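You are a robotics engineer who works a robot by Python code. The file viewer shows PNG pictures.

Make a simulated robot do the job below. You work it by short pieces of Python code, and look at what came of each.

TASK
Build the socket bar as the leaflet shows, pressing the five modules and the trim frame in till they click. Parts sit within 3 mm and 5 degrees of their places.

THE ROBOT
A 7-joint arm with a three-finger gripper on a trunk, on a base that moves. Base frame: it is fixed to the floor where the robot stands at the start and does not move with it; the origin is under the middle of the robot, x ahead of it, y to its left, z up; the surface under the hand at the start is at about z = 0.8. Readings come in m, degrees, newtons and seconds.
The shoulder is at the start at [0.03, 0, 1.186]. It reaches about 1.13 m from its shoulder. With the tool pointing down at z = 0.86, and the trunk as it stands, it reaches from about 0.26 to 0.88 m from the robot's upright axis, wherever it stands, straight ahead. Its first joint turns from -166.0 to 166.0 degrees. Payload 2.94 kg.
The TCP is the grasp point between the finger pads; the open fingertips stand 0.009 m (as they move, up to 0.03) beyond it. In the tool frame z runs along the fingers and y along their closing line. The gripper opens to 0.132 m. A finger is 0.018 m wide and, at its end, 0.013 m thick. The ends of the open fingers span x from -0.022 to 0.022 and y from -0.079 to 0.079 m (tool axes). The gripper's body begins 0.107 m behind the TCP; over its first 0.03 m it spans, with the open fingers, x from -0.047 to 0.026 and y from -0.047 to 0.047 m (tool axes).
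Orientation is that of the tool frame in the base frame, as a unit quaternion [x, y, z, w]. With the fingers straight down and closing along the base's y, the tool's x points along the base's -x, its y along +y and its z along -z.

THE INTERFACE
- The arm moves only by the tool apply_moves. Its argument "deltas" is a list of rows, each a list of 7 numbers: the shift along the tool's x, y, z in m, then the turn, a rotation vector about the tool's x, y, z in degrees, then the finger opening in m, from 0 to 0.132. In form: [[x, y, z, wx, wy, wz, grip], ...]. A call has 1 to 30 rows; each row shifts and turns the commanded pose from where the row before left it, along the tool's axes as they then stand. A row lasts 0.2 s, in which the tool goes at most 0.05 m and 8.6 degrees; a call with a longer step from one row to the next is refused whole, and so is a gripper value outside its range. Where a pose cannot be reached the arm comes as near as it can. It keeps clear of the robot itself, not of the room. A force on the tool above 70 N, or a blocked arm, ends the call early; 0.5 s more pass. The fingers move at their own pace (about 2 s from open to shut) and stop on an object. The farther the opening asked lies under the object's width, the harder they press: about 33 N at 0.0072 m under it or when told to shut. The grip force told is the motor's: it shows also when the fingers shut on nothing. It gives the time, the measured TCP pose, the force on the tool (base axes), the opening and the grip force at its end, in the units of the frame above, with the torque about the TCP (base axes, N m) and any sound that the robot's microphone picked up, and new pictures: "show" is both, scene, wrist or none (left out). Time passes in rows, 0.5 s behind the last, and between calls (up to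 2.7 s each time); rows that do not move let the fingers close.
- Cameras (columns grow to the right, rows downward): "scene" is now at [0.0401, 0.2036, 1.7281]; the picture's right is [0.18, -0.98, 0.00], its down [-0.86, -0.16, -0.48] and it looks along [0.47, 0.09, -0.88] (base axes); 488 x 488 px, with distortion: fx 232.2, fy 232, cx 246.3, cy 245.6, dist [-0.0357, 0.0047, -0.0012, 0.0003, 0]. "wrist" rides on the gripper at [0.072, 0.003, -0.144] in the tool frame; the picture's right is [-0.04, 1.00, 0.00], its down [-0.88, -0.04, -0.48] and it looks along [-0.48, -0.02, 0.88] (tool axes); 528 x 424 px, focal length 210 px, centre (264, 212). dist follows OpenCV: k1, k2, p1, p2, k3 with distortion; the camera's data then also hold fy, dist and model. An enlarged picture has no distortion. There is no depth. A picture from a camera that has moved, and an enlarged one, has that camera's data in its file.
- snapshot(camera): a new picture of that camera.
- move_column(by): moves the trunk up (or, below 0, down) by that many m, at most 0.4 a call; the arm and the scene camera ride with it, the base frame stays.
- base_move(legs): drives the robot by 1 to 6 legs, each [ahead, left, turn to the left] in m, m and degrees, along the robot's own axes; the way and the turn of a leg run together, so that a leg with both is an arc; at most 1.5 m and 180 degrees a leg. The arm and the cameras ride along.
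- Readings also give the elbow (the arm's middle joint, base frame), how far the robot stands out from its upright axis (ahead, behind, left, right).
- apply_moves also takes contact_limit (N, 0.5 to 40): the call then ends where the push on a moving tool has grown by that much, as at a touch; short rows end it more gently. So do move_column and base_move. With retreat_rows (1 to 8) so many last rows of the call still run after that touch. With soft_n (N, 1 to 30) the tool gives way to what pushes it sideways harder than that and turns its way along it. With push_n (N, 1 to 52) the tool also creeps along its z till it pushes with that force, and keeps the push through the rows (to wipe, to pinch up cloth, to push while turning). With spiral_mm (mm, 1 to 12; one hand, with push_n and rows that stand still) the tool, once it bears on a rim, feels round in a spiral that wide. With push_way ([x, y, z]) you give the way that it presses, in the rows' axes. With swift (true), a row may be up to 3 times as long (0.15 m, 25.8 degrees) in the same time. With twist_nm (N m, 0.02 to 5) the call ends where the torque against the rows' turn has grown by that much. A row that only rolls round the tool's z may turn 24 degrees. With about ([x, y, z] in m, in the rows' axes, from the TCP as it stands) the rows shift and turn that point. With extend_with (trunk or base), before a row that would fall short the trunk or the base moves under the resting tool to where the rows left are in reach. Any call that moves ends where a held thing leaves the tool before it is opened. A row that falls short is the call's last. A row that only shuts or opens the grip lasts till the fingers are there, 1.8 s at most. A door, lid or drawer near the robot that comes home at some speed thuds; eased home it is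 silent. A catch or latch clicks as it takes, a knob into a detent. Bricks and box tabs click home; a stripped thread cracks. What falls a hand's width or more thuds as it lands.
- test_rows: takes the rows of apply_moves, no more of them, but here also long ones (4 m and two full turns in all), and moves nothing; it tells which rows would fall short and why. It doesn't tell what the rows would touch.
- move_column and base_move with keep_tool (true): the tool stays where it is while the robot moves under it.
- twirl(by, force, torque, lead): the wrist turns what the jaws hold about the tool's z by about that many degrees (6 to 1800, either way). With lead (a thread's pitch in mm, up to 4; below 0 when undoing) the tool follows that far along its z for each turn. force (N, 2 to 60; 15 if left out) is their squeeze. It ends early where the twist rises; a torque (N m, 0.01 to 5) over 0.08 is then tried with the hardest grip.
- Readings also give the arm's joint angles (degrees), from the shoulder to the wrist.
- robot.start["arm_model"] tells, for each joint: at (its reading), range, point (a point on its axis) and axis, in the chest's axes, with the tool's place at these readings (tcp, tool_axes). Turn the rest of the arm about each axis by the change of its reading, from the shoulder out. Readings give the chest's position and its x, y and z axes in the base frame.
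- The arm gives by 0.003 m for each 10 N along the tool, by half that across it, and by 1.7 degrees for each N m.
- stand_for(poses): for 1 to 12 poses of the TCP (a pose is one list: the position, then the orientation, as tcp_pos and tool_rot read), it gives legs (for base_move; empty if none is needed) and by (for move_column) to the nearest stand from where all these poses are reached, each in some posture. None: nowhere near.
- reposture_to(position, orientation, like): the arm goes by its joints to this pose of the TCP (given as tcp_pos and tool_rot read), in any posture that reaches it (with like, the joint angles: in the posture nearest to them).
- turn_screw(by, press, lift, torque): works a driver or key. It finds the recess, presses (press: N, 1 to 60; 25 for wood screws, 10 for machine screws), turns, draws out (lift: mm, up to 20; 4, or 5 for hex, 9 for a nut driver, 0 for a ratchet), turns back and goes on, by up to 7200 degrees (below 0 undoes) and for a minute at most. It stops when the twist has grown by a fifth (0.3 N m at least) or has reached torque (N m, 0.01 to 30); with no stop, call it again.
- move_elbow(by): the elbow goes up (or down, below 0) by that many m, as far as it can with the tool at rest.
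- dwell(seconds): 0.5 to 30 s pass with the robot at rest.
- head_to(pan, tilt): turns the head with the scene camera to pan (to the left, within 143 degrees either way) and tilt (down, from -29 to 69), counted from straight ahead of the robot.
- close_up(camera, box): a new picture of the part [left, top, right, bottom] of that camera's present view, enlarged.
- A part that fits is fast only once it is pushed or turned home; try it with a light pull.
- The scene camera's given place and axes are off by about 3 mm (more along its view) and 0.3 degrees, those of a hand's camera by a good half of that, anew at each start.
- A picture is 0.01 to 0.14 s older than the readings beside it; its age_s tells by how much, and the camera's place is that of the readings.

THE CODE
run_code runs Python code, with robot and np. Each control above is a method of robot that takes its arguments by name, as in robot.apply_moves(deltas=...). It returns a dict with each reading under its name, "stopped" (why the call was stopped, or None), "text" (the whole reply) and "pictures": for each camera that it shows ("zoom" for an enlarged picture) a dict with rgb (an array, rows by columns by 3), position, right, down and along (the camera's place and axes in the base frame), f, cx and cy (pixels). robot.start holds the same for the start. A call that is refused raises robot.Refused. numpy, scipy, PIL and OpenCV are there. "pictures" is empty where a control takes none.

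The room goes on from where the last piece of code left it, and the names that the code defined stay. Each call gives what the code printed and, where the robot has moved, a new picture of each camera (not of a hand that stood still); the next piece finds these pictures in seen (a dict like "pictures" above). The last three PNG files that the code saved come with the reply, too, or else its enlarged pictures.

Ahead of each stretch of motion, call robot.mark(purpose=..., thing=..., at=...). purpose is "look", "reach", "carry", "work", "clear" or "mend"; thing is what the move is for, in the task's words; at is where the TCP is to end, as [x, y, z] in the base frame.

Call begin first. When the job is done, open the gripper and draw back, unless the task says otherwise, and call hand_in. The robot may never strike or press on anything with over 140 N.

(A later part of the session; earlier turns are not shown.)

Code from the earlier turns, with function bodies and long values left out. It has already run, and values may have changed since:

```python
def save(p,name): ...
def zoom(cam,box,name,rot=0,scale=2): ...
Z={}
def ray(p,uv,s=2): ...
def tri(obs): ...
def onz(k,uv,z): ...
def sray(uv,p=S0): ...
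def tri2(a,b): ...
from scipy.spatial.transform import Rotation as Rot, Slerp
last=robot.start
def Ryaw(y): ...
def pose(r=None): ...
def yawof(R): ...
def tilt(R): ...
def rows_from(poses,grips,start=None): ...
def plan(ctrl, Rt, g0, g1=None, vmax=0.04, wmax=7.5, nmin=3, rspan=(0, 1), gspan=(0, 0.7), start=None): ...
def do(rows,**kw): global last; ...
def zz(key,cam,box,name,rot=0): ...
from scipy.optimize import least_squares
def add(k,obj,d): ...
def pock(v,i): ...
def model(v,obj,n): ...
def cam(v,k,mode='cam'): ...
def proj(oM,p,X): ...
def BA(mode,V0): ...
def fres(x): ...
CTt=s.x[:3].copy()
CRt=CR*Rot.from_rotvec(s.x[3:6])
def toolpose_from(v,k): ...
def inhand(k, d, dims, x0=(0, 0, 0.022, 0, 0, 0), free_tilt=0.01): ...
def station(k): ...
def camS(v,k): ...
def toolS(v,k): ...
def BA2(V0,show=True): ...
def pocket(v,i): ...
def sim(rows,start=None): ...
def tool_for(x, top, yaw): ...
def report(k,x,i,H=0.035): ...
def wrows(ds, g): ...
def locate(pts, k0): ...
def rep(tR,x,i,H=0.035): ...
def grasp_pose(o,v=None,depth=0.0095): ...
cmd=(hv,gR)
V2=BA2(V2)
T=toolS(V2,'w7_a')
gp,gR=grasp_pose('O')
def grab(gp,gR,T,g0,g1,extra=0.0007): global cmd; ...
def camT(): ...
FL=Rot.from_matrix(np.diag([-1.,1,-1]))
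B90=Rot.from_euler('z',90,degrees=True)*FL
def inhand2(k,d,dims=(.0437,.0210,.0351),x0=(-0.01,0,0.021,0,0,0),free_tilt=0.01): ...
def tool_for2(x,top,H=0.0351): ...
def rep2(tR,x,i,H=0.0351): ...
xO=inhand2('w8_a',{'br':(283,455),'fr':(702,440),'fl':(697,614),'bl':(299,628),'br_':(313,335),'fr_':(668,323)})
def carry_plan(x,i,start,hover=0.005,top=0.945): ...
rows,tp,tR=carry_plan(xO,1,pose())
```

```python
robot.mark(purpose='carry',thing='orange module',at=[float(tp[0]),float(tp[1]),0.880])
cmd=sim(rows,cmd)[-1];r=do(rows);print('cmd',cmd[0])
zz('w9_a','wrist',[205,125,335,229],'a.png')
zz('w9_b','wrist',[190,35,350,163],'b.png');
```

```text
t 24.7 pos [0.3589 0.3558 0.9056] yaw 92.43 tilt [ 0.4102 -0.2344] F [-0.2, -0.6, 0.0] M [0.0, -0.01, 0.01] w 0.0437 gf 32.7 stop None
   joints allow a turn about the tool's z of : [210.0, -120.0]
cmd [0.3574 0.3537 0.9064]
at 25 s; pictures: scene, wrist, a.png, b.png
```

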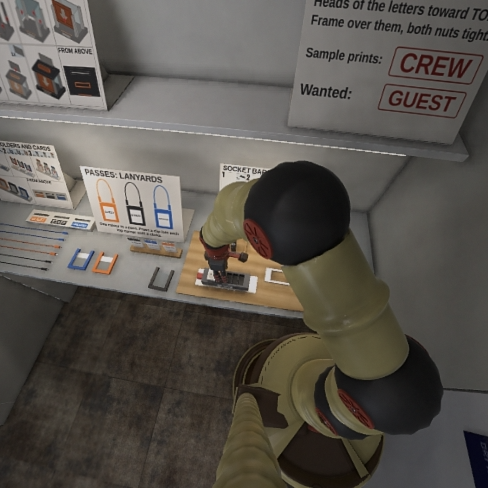

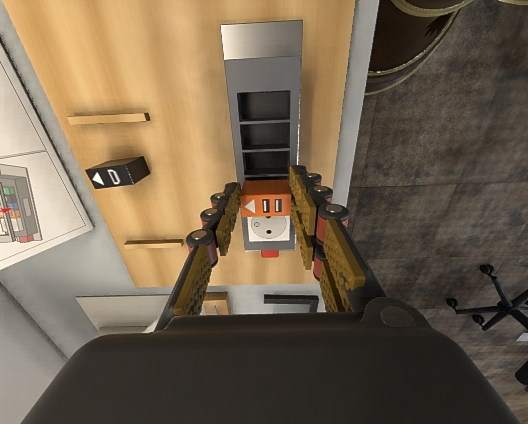

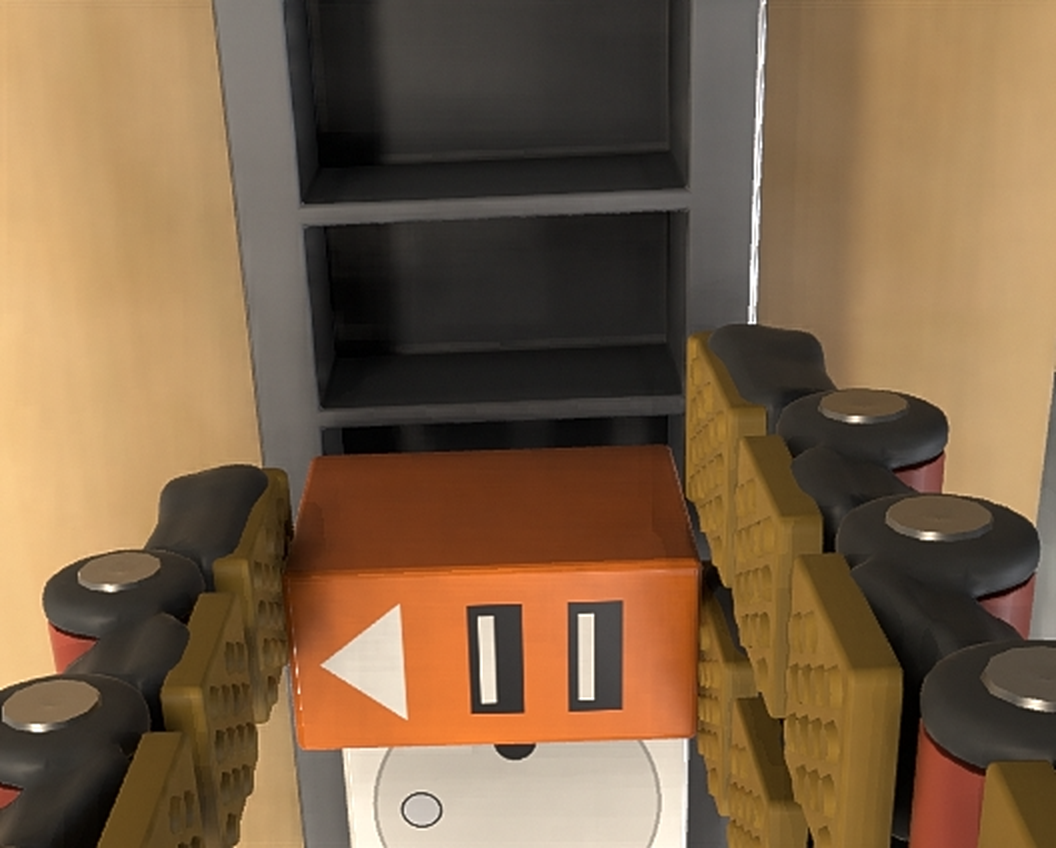

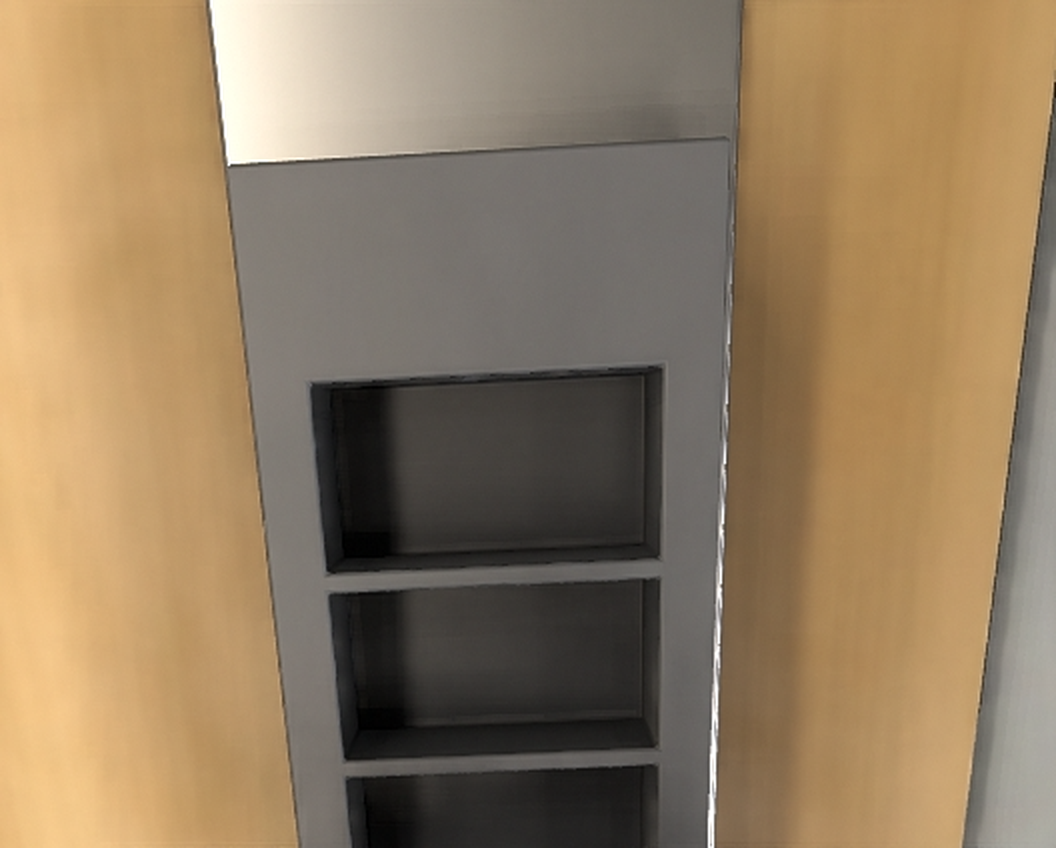

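```python
def pts(k,d,o='H'): return [(k,o,n,uv) for n,uv in d.items()]
T=locate(pts('w9_b',{'hbr':(229,166),'hfr':(728,138),'4br':(309,382),'4fr':(663,365),'4bl':(326,575),'4fl':(661,559),'3br':(328,592),'3fr':(661,577),'3bl':(344,761),'3fl':(659,748),'2br':(345,777),'2fr':(658,764)})+pts('w9_a',{'3bl':(302,206),'3fl':(690,190),'2br':(303,225),'2fr':(689,209),'2bl':(320,410),'2fl':(684,397),'1br':(321,428),'1fr':(684,414)}),'w9_a')
xO=inhand2('w9_a',{'br':(283,576),'fr':(702,561),'fl':(697,736),'bl':(299,750),'br_':(314,457),'fr_':(669,445)})
e,ye=rep2(T,xO,1)
```

```text
tool [0.358  0.3551 0.9058] yaw 92.42 tilt [ 0.4228 -0.256 ] res [-0.7  0.1  1.   0.5  0.3  0.1  0.5 -0.5  0.6 -0.4 -0.1  0.   0.3 -0.1 -0.3 -0.2 -0.1  0.5 -0.6  0.3  0.2  0.1 -0.   0.  -0.5  0.  -1.4 -0.2  0.
  0.1 -0.9 -0.  -0.1  0.6  0.9 -0.3  0.3 -0.2  0.7 -0.2 -0.6 -0.4  0.1 -0.2 -0.1 -0. ]
in hand [-0.0092 -0.0003  0.0194] [-0.0742  0.133   0.2979] res [-0.3 -0.4 -0.3  0.1  0.   0.5  1.  -0.5 -0.9  0.4  0.5 -0.1 -0.1  0.2]
top-pocket [0.0013 0.002  0.0389] bottom-pocket [0.0015 0.0018 0.0038] yaw err -0.27
at 25 s; pictures: none, as the robot has not moved
```

```python
def nudge(d,dyaw=0,g=0.032,n=2,**kw):
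    global cmd
    R=pose()[1];rows=[[*map(float,R.inv().apply(np.array(d)/n)),0,0,float(-dyaw/n),g] for _ in range(n)]
    cmd=sim(rows,cmd)[-1];return do(rows,**kw)
nudge([-0.0015,-0.0018,-0.0012],dyaw=0.25)
zz('w10_a','wrist',[205,125,335,229],'a.png')
zz('w10_b','wrist',[190,35,350,163],'b.png');
```

```text
t 26.1 pos [0.3564 0.3536 0.9041] yaw 92.43 tilt [ 0.4102 -0.2344] F [0.2, 0.5, 0.0] M [-0.04, -0.03, 0.01] w 0.0437 gf 33.2 stop None
   joints allow a turn about the tool's z of : [210.0, -120.0]
at 26 s; pictures: scene, wrist, a.png, b.png
```

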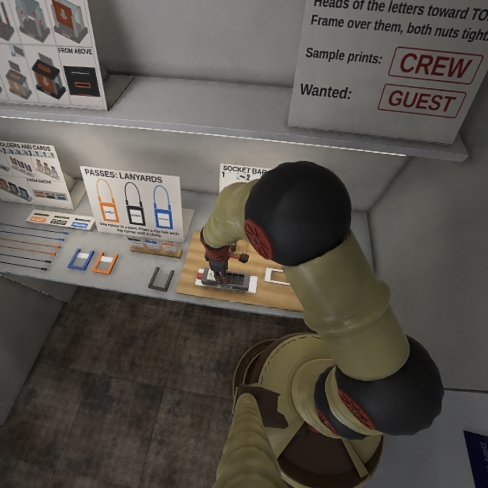

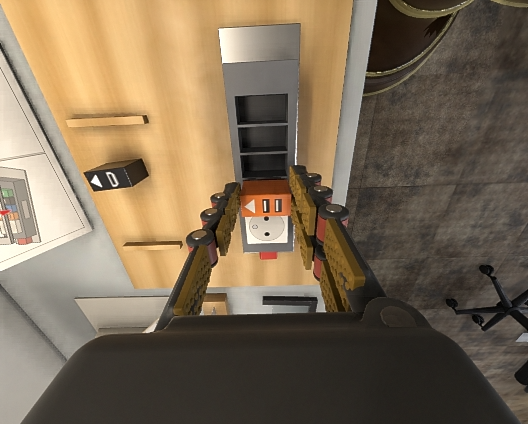

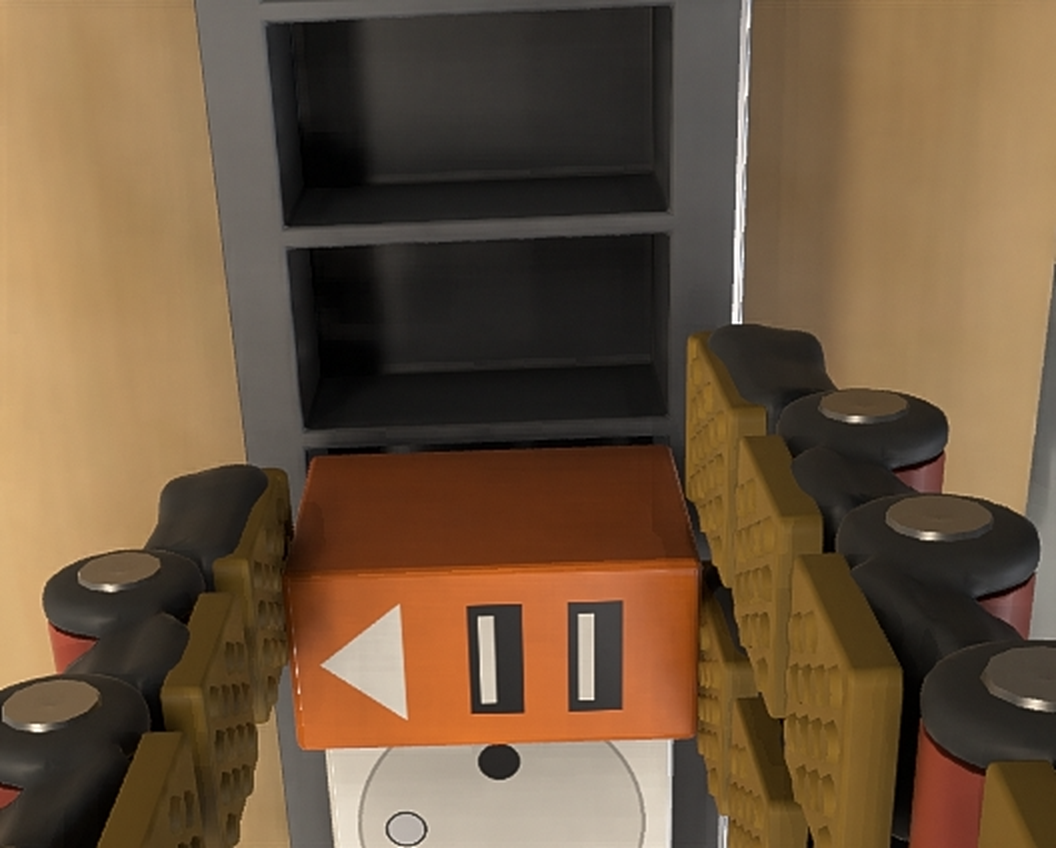

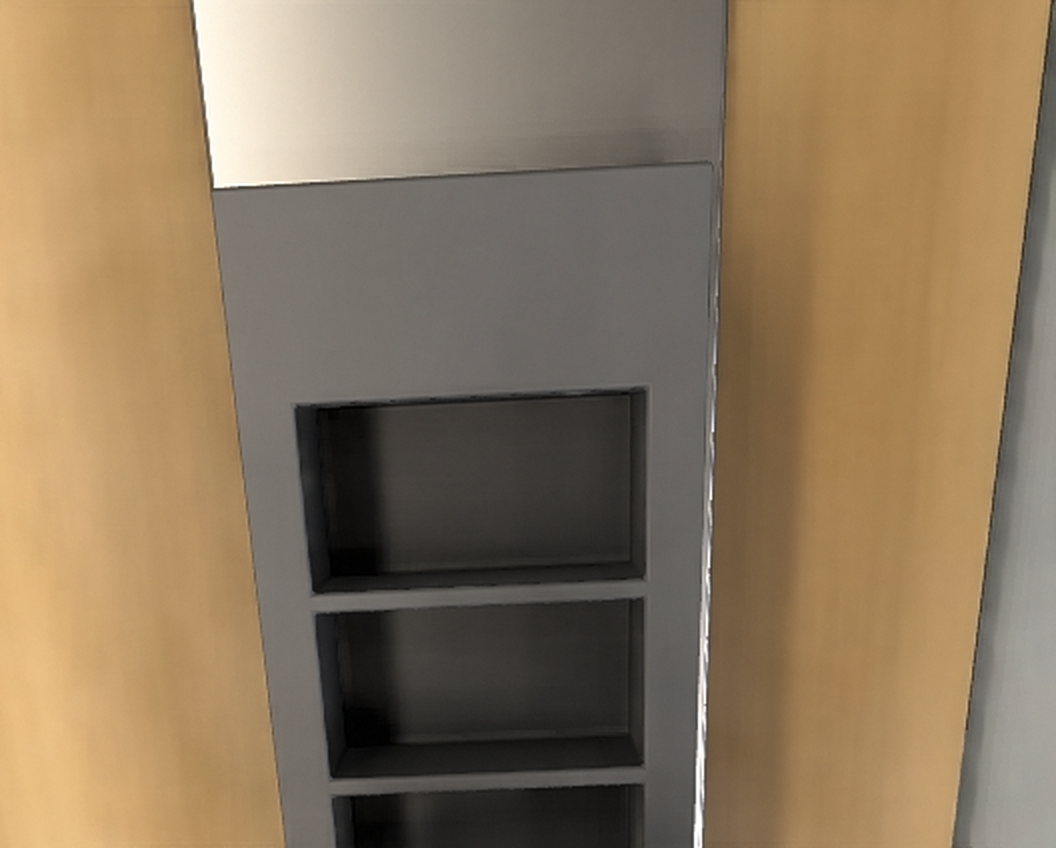

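```python
T=locate(pts('w10_b',{'hbr':(213,189),'hfr':(711,162),'4br':(293,405),'4fr':(649,386),'4bl':(312,596),'4fl':(646,580),'3br':(314,613),'3fr':(646,597),'3bl':(330,780),'3fl':(644,766),'2br':(331,796),'2fr':(644,782)})+pts('w10_a',{'3br':(263,22),'3fr':(674,4),'3bl':(284,228),'3fl':(671,212),'2br':(286,249),'2fr':(670,231),'2bl':(304,431),'2fl':(668,416),'1br':(305,449),'1fr':(668,434)}),'w10_a')
e,ye=rep2(T,xO,1)
```

```text
tool [0.356  0.3526 0.905 ] yaw 92.41 tilt [ 0.351 -0.176] res [-1.   0.5  0.6  0.2  0.7 -0.9 -1.2  0.1  0.2 -1.1 -0.3 -0.6 -0.  -0.9 -0.5 -0.2  0.1  0.1 -0.2  0.7  0.5 -0.4 -0.3  0.3  1.1 -0.2 -1.2 -0.7  0.4
  0.7 -0.4  0.4  0.2 -1.   0.2  0.5  0.   0.7  0.4  1.3  0.5 -0.2  0.3  0.5 -0.2 -0.6  0.6  0.4  0.4 -0.1]
top-pocket [-0.0006 -0.0005  0.0381] bottom-pocket [-0.0005 -0.0007  0.003 ] yaw err -0.28
at 26 s; pictures: none, as the robot has not moved
```

```python
def insert(corr,h,g=0.032):
    z0=pose()[0][2];tot=h+0.017
    ds=[[corr[0],corr[1],-0.001],[0,0,-0.002],[0,0,-0.002]];n=int(np.ceil((tot-0.005)/0.004));ds+=[[0,0,-(tot-0.005)/n]]*n
    r=do(wrows(ds,g),contact_limit=6)
    d=z0-pose()[0][2]-h;print('depth in pocket %.4f'%d)
    if d>0.009:
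        r=do([[0,0,0,0,0,0,g]]*6,push_n=22)
        print('depth in pocket %.4f'%(z0-pose()[0][2]-h))
    return r
robot.mark(purpose='work',thing='orange module',at=[0.3566,0.3532,0.880])
r=insert((0.0002,0.0004),0.003)
zz('w11_a','wrist',[205,125,335,229],'a.png')
zz('w11_b','wrist',[190,35,350,163],'b.png');
```

```text
t 28.3 pos [0.3575 0.3531 0.8878] yaw 92.59 tilt [0.162  0.0037] F [-0.4, 1.7, -0.1] M [0.1, 0.05, 0.02] w 0.0437 gf 32.8 stop stopped in row 7: the force on the tool changed by as much as was asked; the commanded pose now lies on the row's line, as far along as the tool got
   joints allow a turn about the tool's z of : [210.0, -120.0]
   stopped in row 7 : the force on the tool changed by as much as was asked; the commanded pose now lies on the row's line, as far along as the tool got
depth in pocket 0.0133
t 29.7 pos [0.3574 0.3536 0.8815] yaw 92.59 tilt [0.1583 0.1657] F [-5.1, -1.2, 23.1] M [0.19, 0.23, 0.05] w 0.0437 gf 33.1 stop None
   mean force : [-2.88, 1.34, 12.49]
   joints allow a turn about the tool's z of : [210.0, -120.0]
   heard : snap
depth in pocket 0.0196
at 30 s; pictures: scene, wrist, a.png, b.png
```

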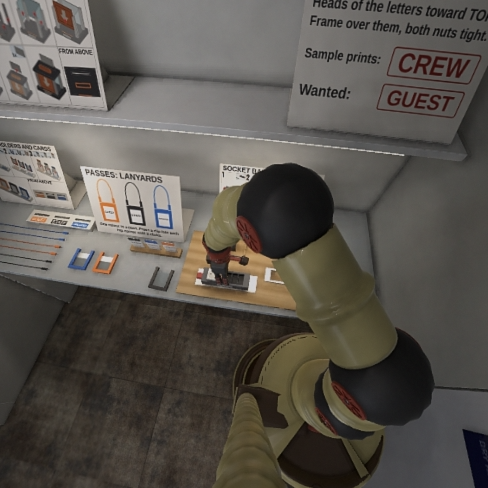

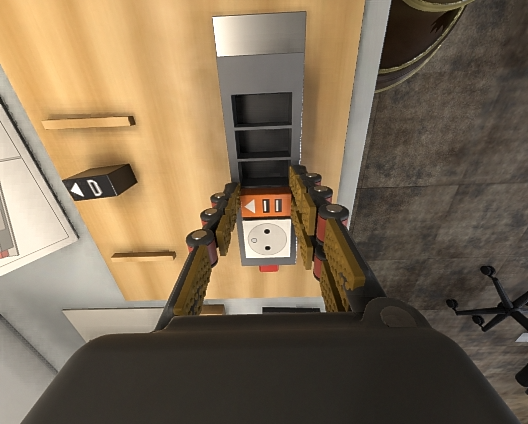

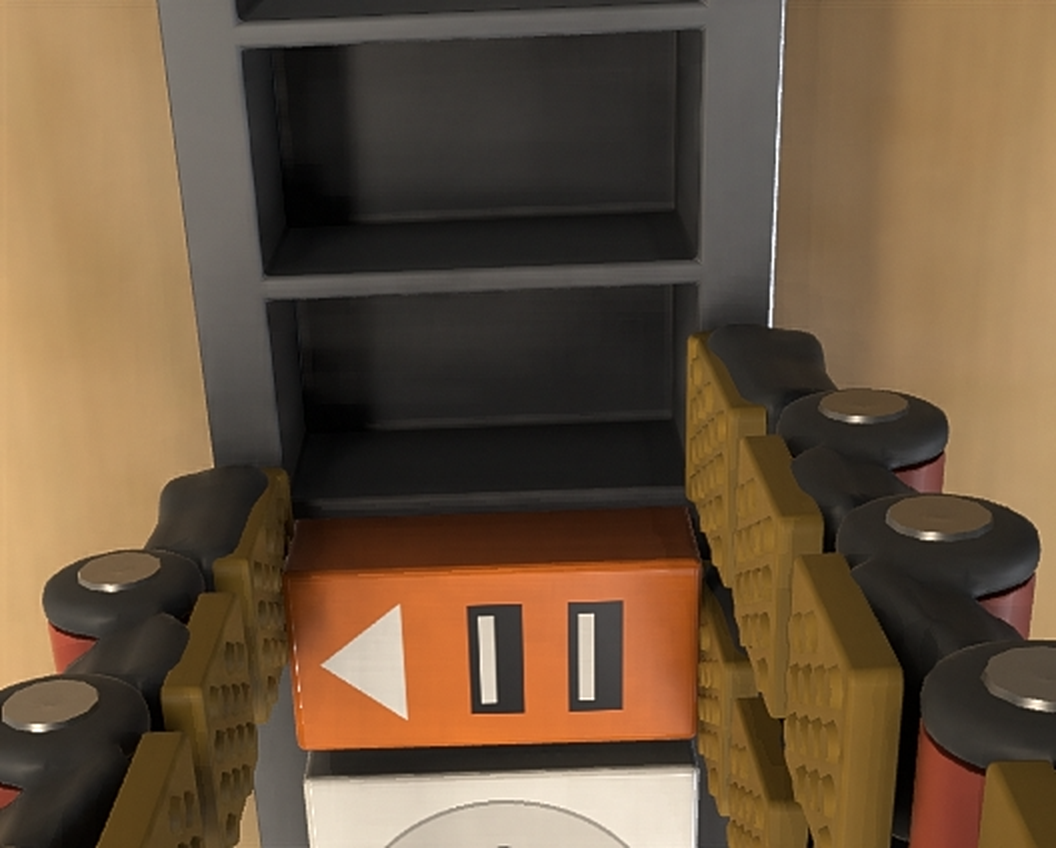

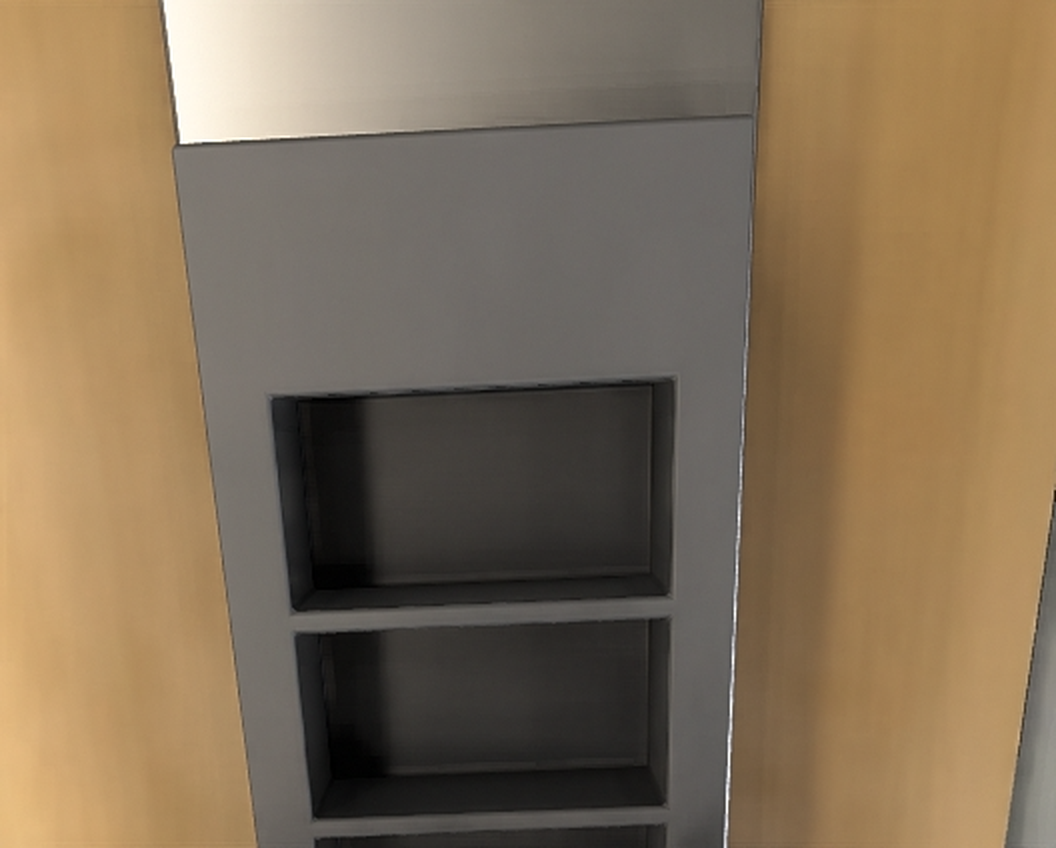

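```python
T=locate(pts('w11_b',{'hbr':(174,147),'hfr':(752,115),'4br':(270,396),'4fr':(677,376),'4bl':(292,613),'4fl':(672,596),'3br':(294,633),'3fr':(671,616),'3bl':(312,821),'3fl':(668,806)})+pts('w11_a',{'3br':(241,50),'3fr':(705,27),'3bl':(264,278),'3fl':(699,260),'2br':(266,300),'2fr':(698,282)}),'w11_a')
e,ye=rep2(T,xO,1)
def pull(g=0.032):
    F=last['wrist_force'][2];d=(F+5.5)*0.00041
    return do([[0,0,-d/3,0,0,0,g]]*3+[[0,0,0,0,0,0,g]]*3)
r=pull()
```

```text
tool [0.3568 0.3529 0.8801] yaw 92.49 tilt [0.1394 0.1782] res [-0.7 -0.3  0.7  0.7  0.  -0.2 -1.   0.   0.3  0.1 -0.5  0.1  0.3 -0.3 -0.  -0.   1.4 -0.1 -0.6  0.3 -0.4 -2.  -0.9 -0.2  0.3  0.8  0.2  0.9  0.4
 -0.1  0.7  0.3 -0.4 -0.4 -1.   0.1  0.1 -0.7]
top-pocket [ 0.0001 -0.      0.0133] bottom-pocket [ 0.0001 -0.     -0.0218] yaw err -0.20
t 31.0 pos [0.357  0.3539 0.8819] yaw 92.43 tilt [ 0.4102 -0.2344] F [1.3, 2.4, -5.2] M [0.07, -0.06, -0.02] w 0.0437 gf 32.7 stop None
   mean force : [2.05, 2.1, -5.52]
   joints allow a turn about the tool's z of : [210.0, -120.0]
at 31 s; pictures: scene, wrist
```

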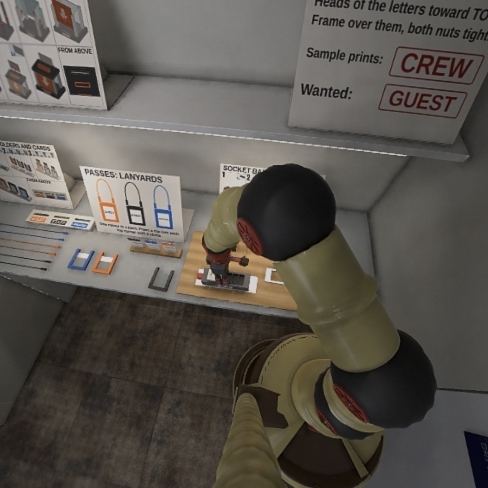

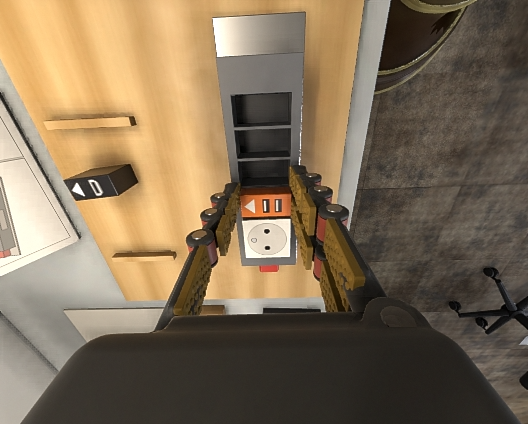

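```python
def rayS(k,uv):
    o,M=camS(V2,k);p=Z[k];d=M@np.array([(uv[0]/2-p['cx'])/p['f'],(uv[1]/2-p['cy'])/p['f'],1]);return o,d/np.linalg.norm(d)
lf=tri2(rayS('w7_b',(260,644)),rayS('w_mods',(131,745)));print('leaflet foot',lf)
def leave_to(o,thing_done,thing,g=0.055,top=0.95,hov=0.028,pose_=None):
    global cmd
    robot.mark(purpose='clear',thing=thing_done,at=[float(x) for x in pose()[0]+[0,0,0.03]])
    do([[0,0,0,0,0,0,0.055]])
    st=pose();gp,gR=pose_ or grasp_pose(o);hv=gp+[0,0,hov];s=st[0]
    mv=plan([[s[0],s[1],top+0.01],[s[0],s[1],top],[hv[0],hv[1],top+0.01],[hv[0],hv[1],top-0.02],hv],gR,0.055,g,vmax=0.042,rspan=(0.15,0.9),gspan=(0.2,0.7),start=st)
    print([tuple(p.round(3).tolist()) for p,R in sim(mv,st)])
    robot.mark(purpose='reach',thing=thing,at=[float(x) for x in gp])
    r=do(mv);cmd=(hv,gR);print('cmd',hv);return r
if lf[0]>0.605:
    leave_to('B','orange module','blue module')
    zz('w12_a','wrist',[195,135,345,255],'a.png')
    zz('s12','scene',[192,245,252,305],'b.png')
```

```text
leaflet foot [0.6176 0.0221 0.8021]
t 32.9 pos [0.3571 0.3543 0.88  ] yaw 92.43 tilt [ 0.3309 -0.3171] F [-0.3, 0.4, 0.0] M [0.01, 0.02, 0.01] w 0.0545 gf 0.1 stop None
   mean force : [-0.15, 0.75, -0.18]
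   joints allow a turn about the tool's z of : [210.0, -120.0]
[(0.357, 0.354, 0.895), (0.36, 0.351, 0.917), (0.373, 0.334, 0.935), (0.393, 0.308, 0.943), (0.416, 0.279, 0.947), (0.44, 0.248, 0.948), (0.465, 0.217, 0.947), (0.489, 0.186, 0.945), (0.512, 0.157, 0.941), (0.532, 0.131, 0.934), (0.549, 0.11, 0.924), (0.558, 0.098, 0.908), (0.559, 0.097, 0.893)]
t 36.0 pos [0.5616 0.0956 0.8974] yaw 94.62 tilt [-0.1619 -0.0065] F [-0.3, 0.2, 0.2] M [-0.02, -0.02, 0.0] w 0.0545 gf 0.0 stop None
   joints allow a turn about the tool's z of : [250.0, -80.0]
cmd [0.559  0.0966 0.8935]
at 36 s; pictures: scene, wrist, a.png, b.png
```

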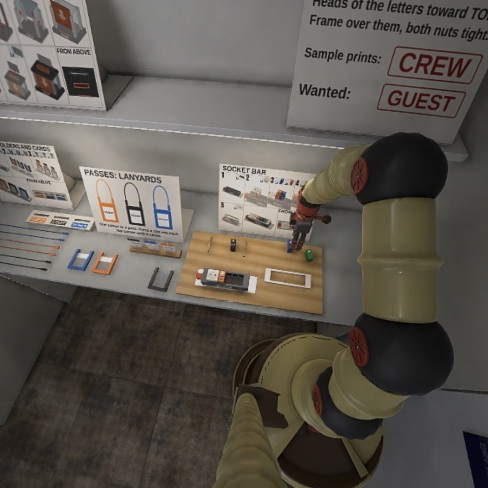

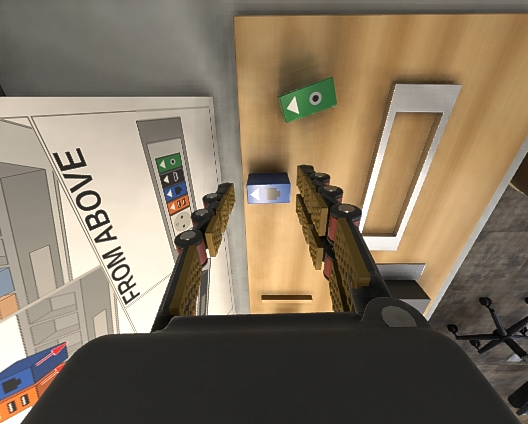

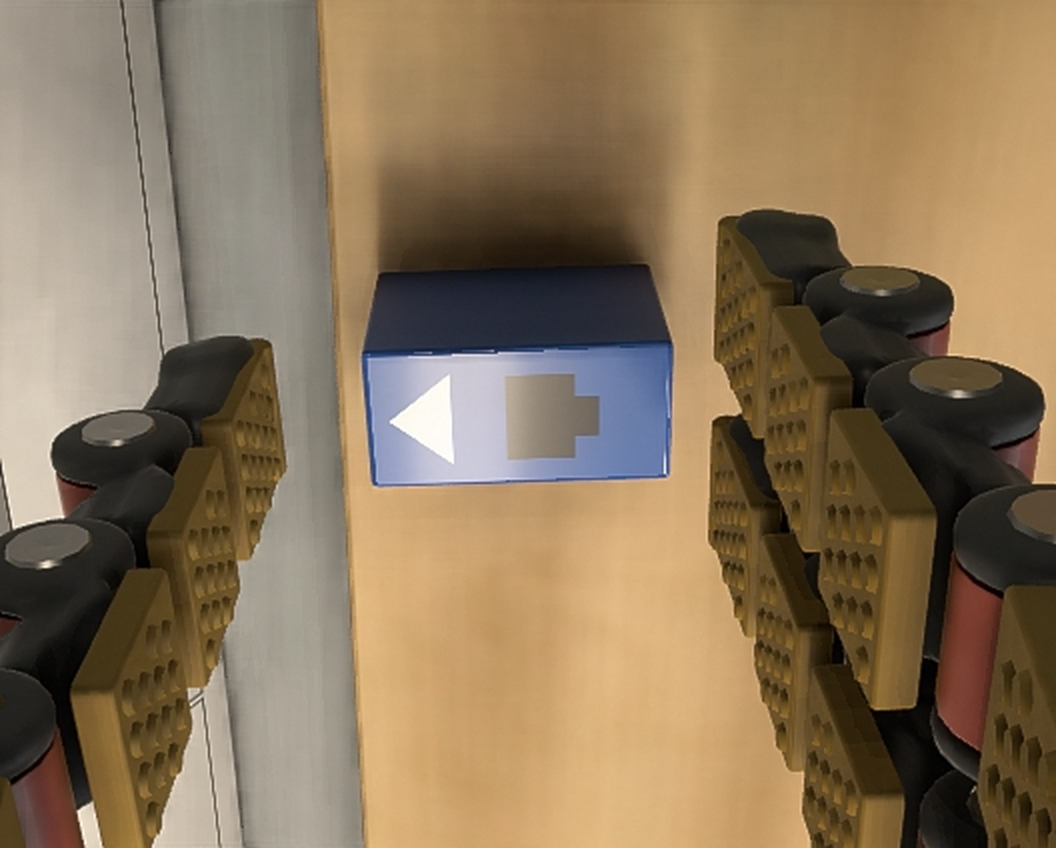

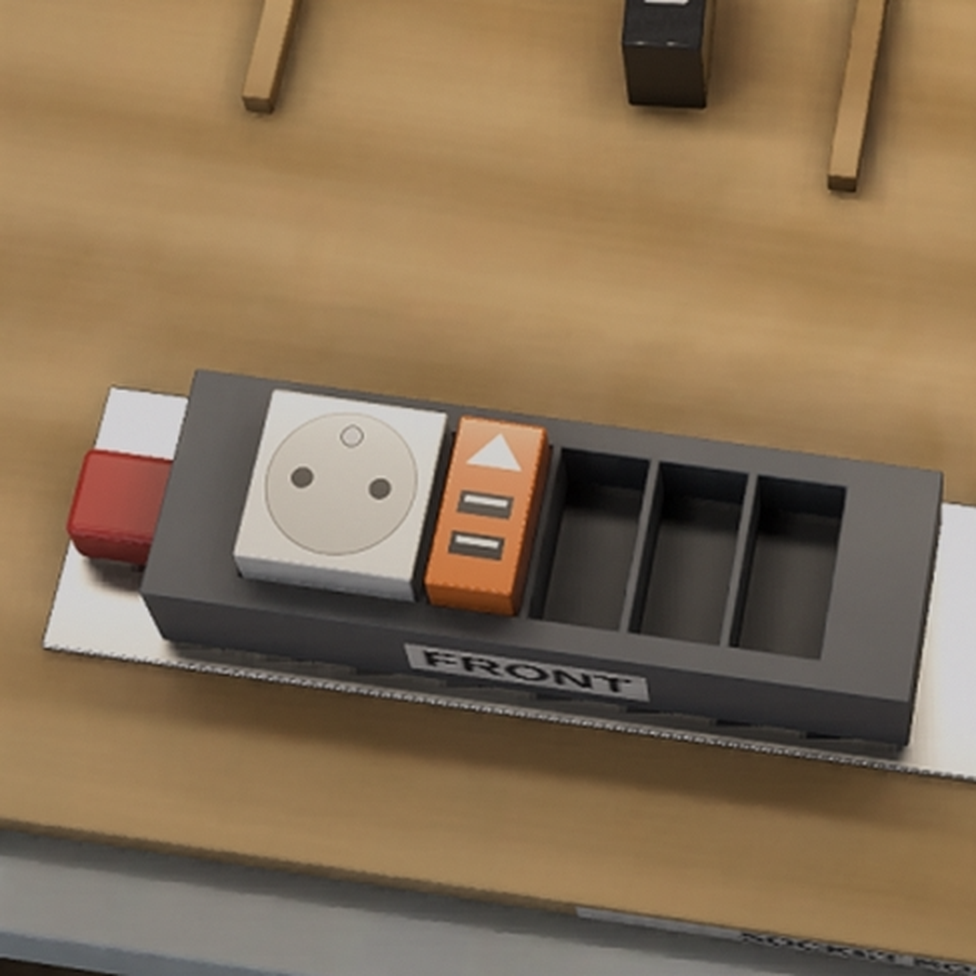

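```python
zz('w12_b','wrist',[255,55,365,143],'a.png')
zz('w12_c','wrist',[300,70,528,260],'b.png');
```

```text
at 36 s; pictures: a.png, b.png
```

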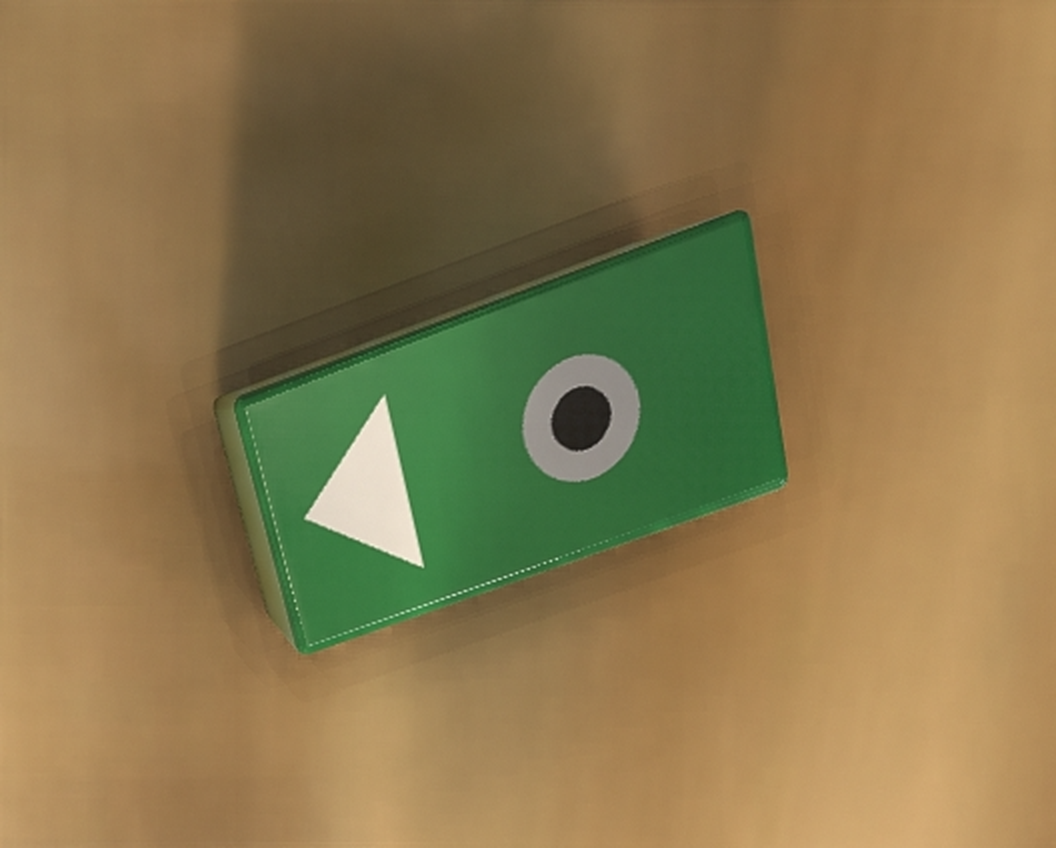

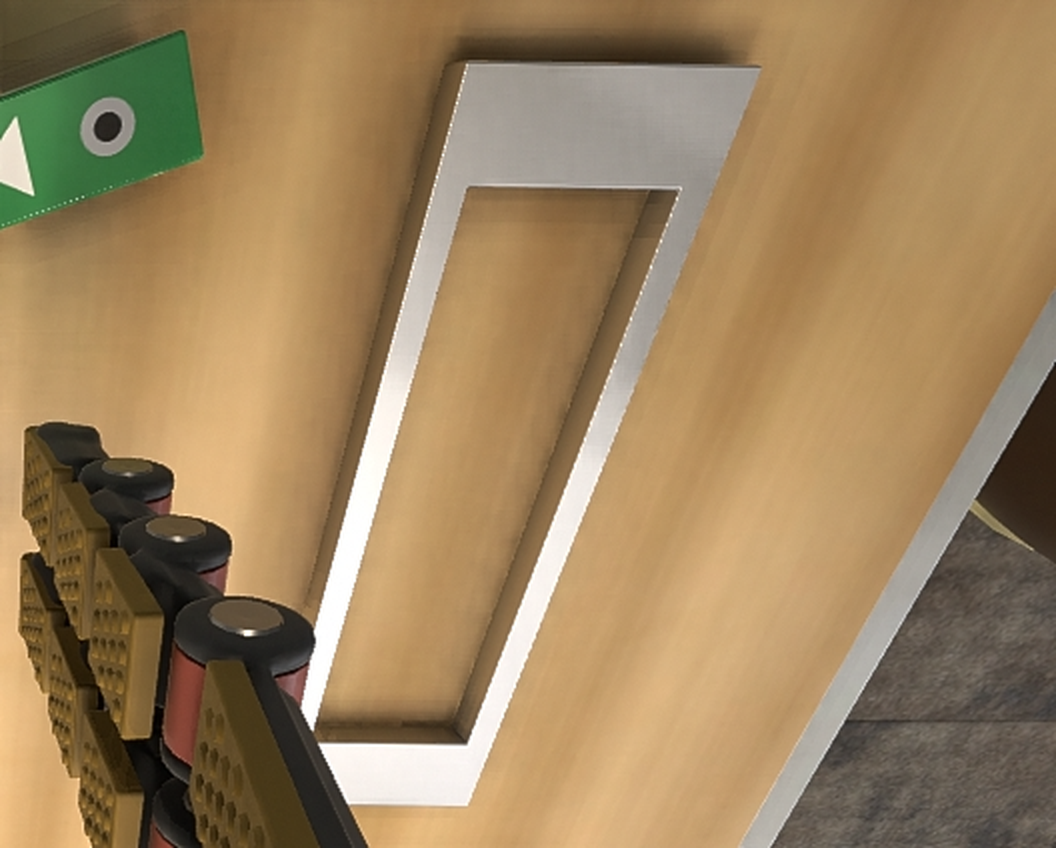

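```python
add('w12_a','B',{'br':(362,353),'fr':(673,341),'fl':(670,477),'bl':(372,487),'br_':(379,273),'fr_':(650,264)})
add('w12_b','G',{'br':(233,400),'fr':(748,209),'fl':(788,486),'bl':(300,656)})
add('w12_c','F',{'br':(466,62),'fr':(761,67),'fl':(469,806),'ibr':(468,186),'ifr':(682,188),'ifl':(467,743)})
V2=BA2(V2,show=False)
print({k:round(V2[k],4) for k in ['Hx','Hy','Ha','Hz','Mz','Fz','Bx','By','Ba','Gx','Gy','Ga','Kx','Ky','Ka','Fx','Fy','Fa']})
T=toolS(V2,'w12_a');print(T[0],yawof(T[1]),tilt(T[1]))
gp,gR=grasp_pose('B');d=gp-T[0];print(gp,yawof(gR),d)
assert np.abs(d[:2]).max()<0.004 and -0.034<d[2]<-0.024
r=grab(gp,gR,T,0.055,0.032,extra=0.0002)
zz('w13_a','wrist',[205,140,335,244],'a.png');
```

```text
cost 177.13922535829883 rms px 1.0362994346628083
bad [(('w2_a', 'H', '0fl'), array([0.4, 4.7])), (('w2_a', 'H', '0fl_'), array([-0.2, -4.4])), (('w2_c', 'K', 'fr_'), array([0.8, 4.7])), (('s_rest', 'O', 'fr'), array([3.8, 0.7])), (('w3_a', 'H', '0fl_'), array([ 0.2, -3.6])), (('w3_b', 'H', '4fr_'), array([-0.1, -3.5]))]
{'Hx': np.float64(0.3572), 'Hy': np.float64(0.349), 'Ha': np.float64(2.4062), 'Hz': np.float64(0.8477), 'Mz': np.float64(0.8453), 'Fz': np.float64(0.8184), 'Bx': np.float64(0.5581), 'By': np.float64(0.1069), 'Ba': np.float64(4.1195), 'Gx': np.float64(0.5293), 'Gy': np.float64(0.0226), 'Ga': np.float64(20.314), 'Kx': np.float64(0.5179), 'Ky': np.float64(0.3533), 'Ka': np.float64(7.5718), 'Fx': np.float64(0.415), 'Fy': np.float64(0.1005), 'Fa': np.float64(1.325)}
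[0.5617 0.0949 0.8969] 94.56094327391958 [-0.0445  0.0583]
[0.5588 0.0969 0.8658] 94.11947663313371 [-0.0029  0.002  -0.031 ]
t 38.1 pos [0.5584 0.0983 0.8653] yaw 94.13 tilt [-0.2401 -0.0898] F [-0.8, 0.1, 0.9] M [-0.05, 0.02, -0.01] w 0.0435 gf 30.2 stop None
   mean force : [0.01, -0.04, -0.21]
   joints allow a turn about the tool's z of : [250.0, -80.0]
at 38 s; pictures: scene, wrist, a.png
```

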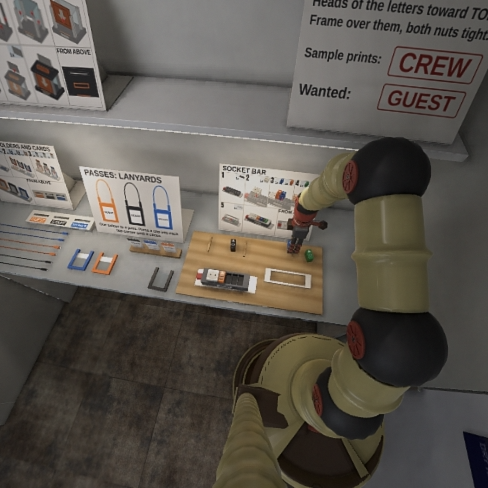

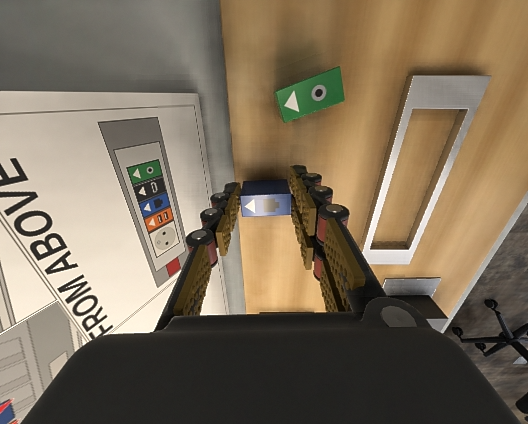

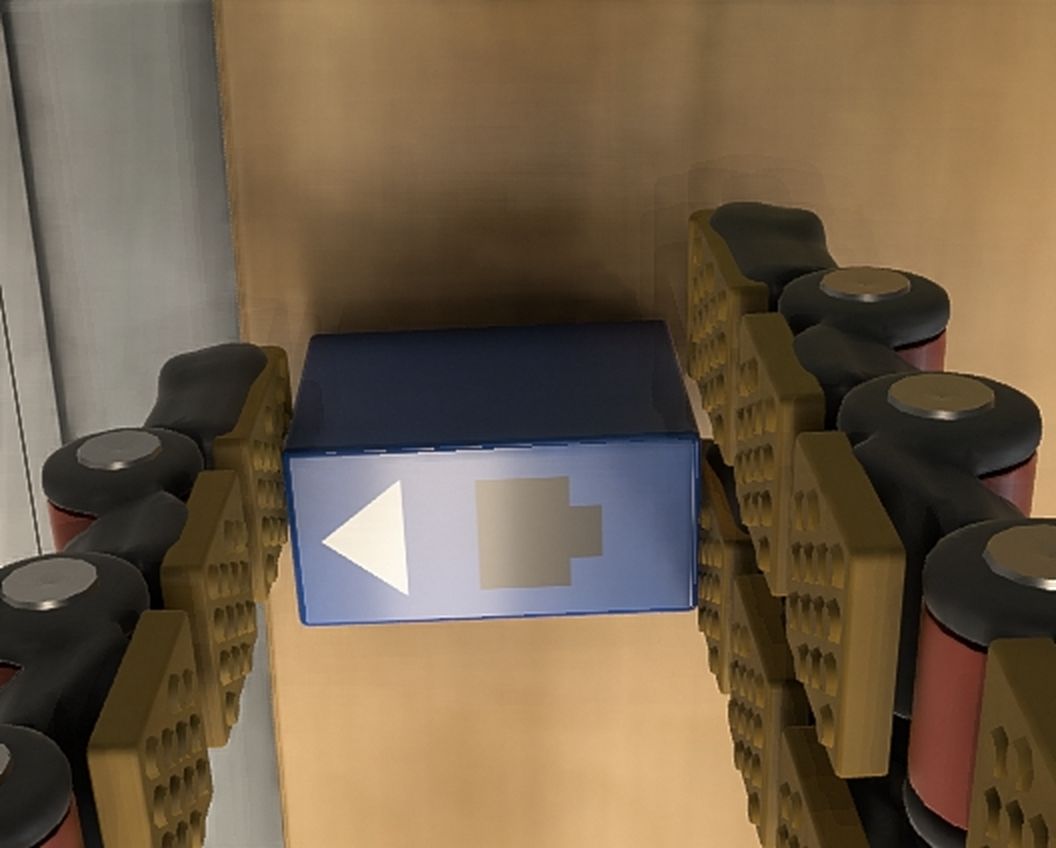

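```python
xB=inhand2('w13_a',{'br':(283,453),'fr':(700,434),'fl':(696,610),'bl':(300,626),'br_':(313,335),'fr_':(666,320)})
def carry(x,i,thing,bias=(0,0,0),hover=0.0055):
    global cmd
    st=pose();tp,tR=tool_for2(x,pocket(V2,i)+[0,0,0.0351+hover]+np.array(bias));s=st[0];top=0.945
    rows=plan([[s[0],s[1],top-0.01],[s[0],s[1],top+0.005],[tp[0],tp[1],top+0.015],[tp[0],tp[1],top],tp],tR,0.032,vmax=0.036,wmax=8,rspan=(0.1,0.9),nmin=9,start=st)
    print([tuple(np.r_[p[:2],p[2]-x[2]-0.0351].round(3).tolist()) for p,R in sim(rows,st)])
    robot.mark(purpose='carry',thing=thing,at=[float(tp[0]),float(tp[1]),0.880])
    cmd=sim(rows,cmd)[-1];r=do(rows);print('planned',tp,'cmd',cmd[0]);return r
carry(xB,2,'blue module',bias=(0,-0.001,0))
zz('w14_a','wrist',[205,125,335,229],'a.png')
zz('w14_b','wrist',[190,55,350,183],'b.png');
```

```text
in hand [-0.0092 -0.0003  0.0202] [ 0.0986  0.0384 -0.1101] res [-0.4 -0.5 -0.5  0.6  0.2 -0.   1.  -0.4 -1.   0.3  0.7  0.   0.2  0.1]
[(0.558, 0.098, 0.823), (0.556, 0.101, 0.841), (0.547, 0.111, 0.861), (0.531, 0.13, 0.874), (0.511, 0.153, 0.882), (0.489, 0.178, 0.887), (0.466, 0.204, 0.89), (0.443, 0.23, 0.892), (0.421, 0.255, 0.892), (0.4, 0.279, 0.89), (0.382, 0.3, 0.886), (0.367, 0.317, 0.879), (0.358, 0.327, 0.866), (0.358, 0.327, 0.853)]
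t 41.4 pos [0.3568 0.3285 0.9081] yaw 91.94 tilt [0.4861 0.0083] F [-0.1, 1.1, 0.7] M [0.0, -0.04, -0.01] w 0.0435 gf 33.1 stop None
   joints allow a turn about the tool's z of : [220.0, -120.0]
planned [0.3577 0.3275 0.9086] cmd [0.3571 0.3294 0.9046]
at 41 s; pictures: scene, wrist, a.png, b.png
```

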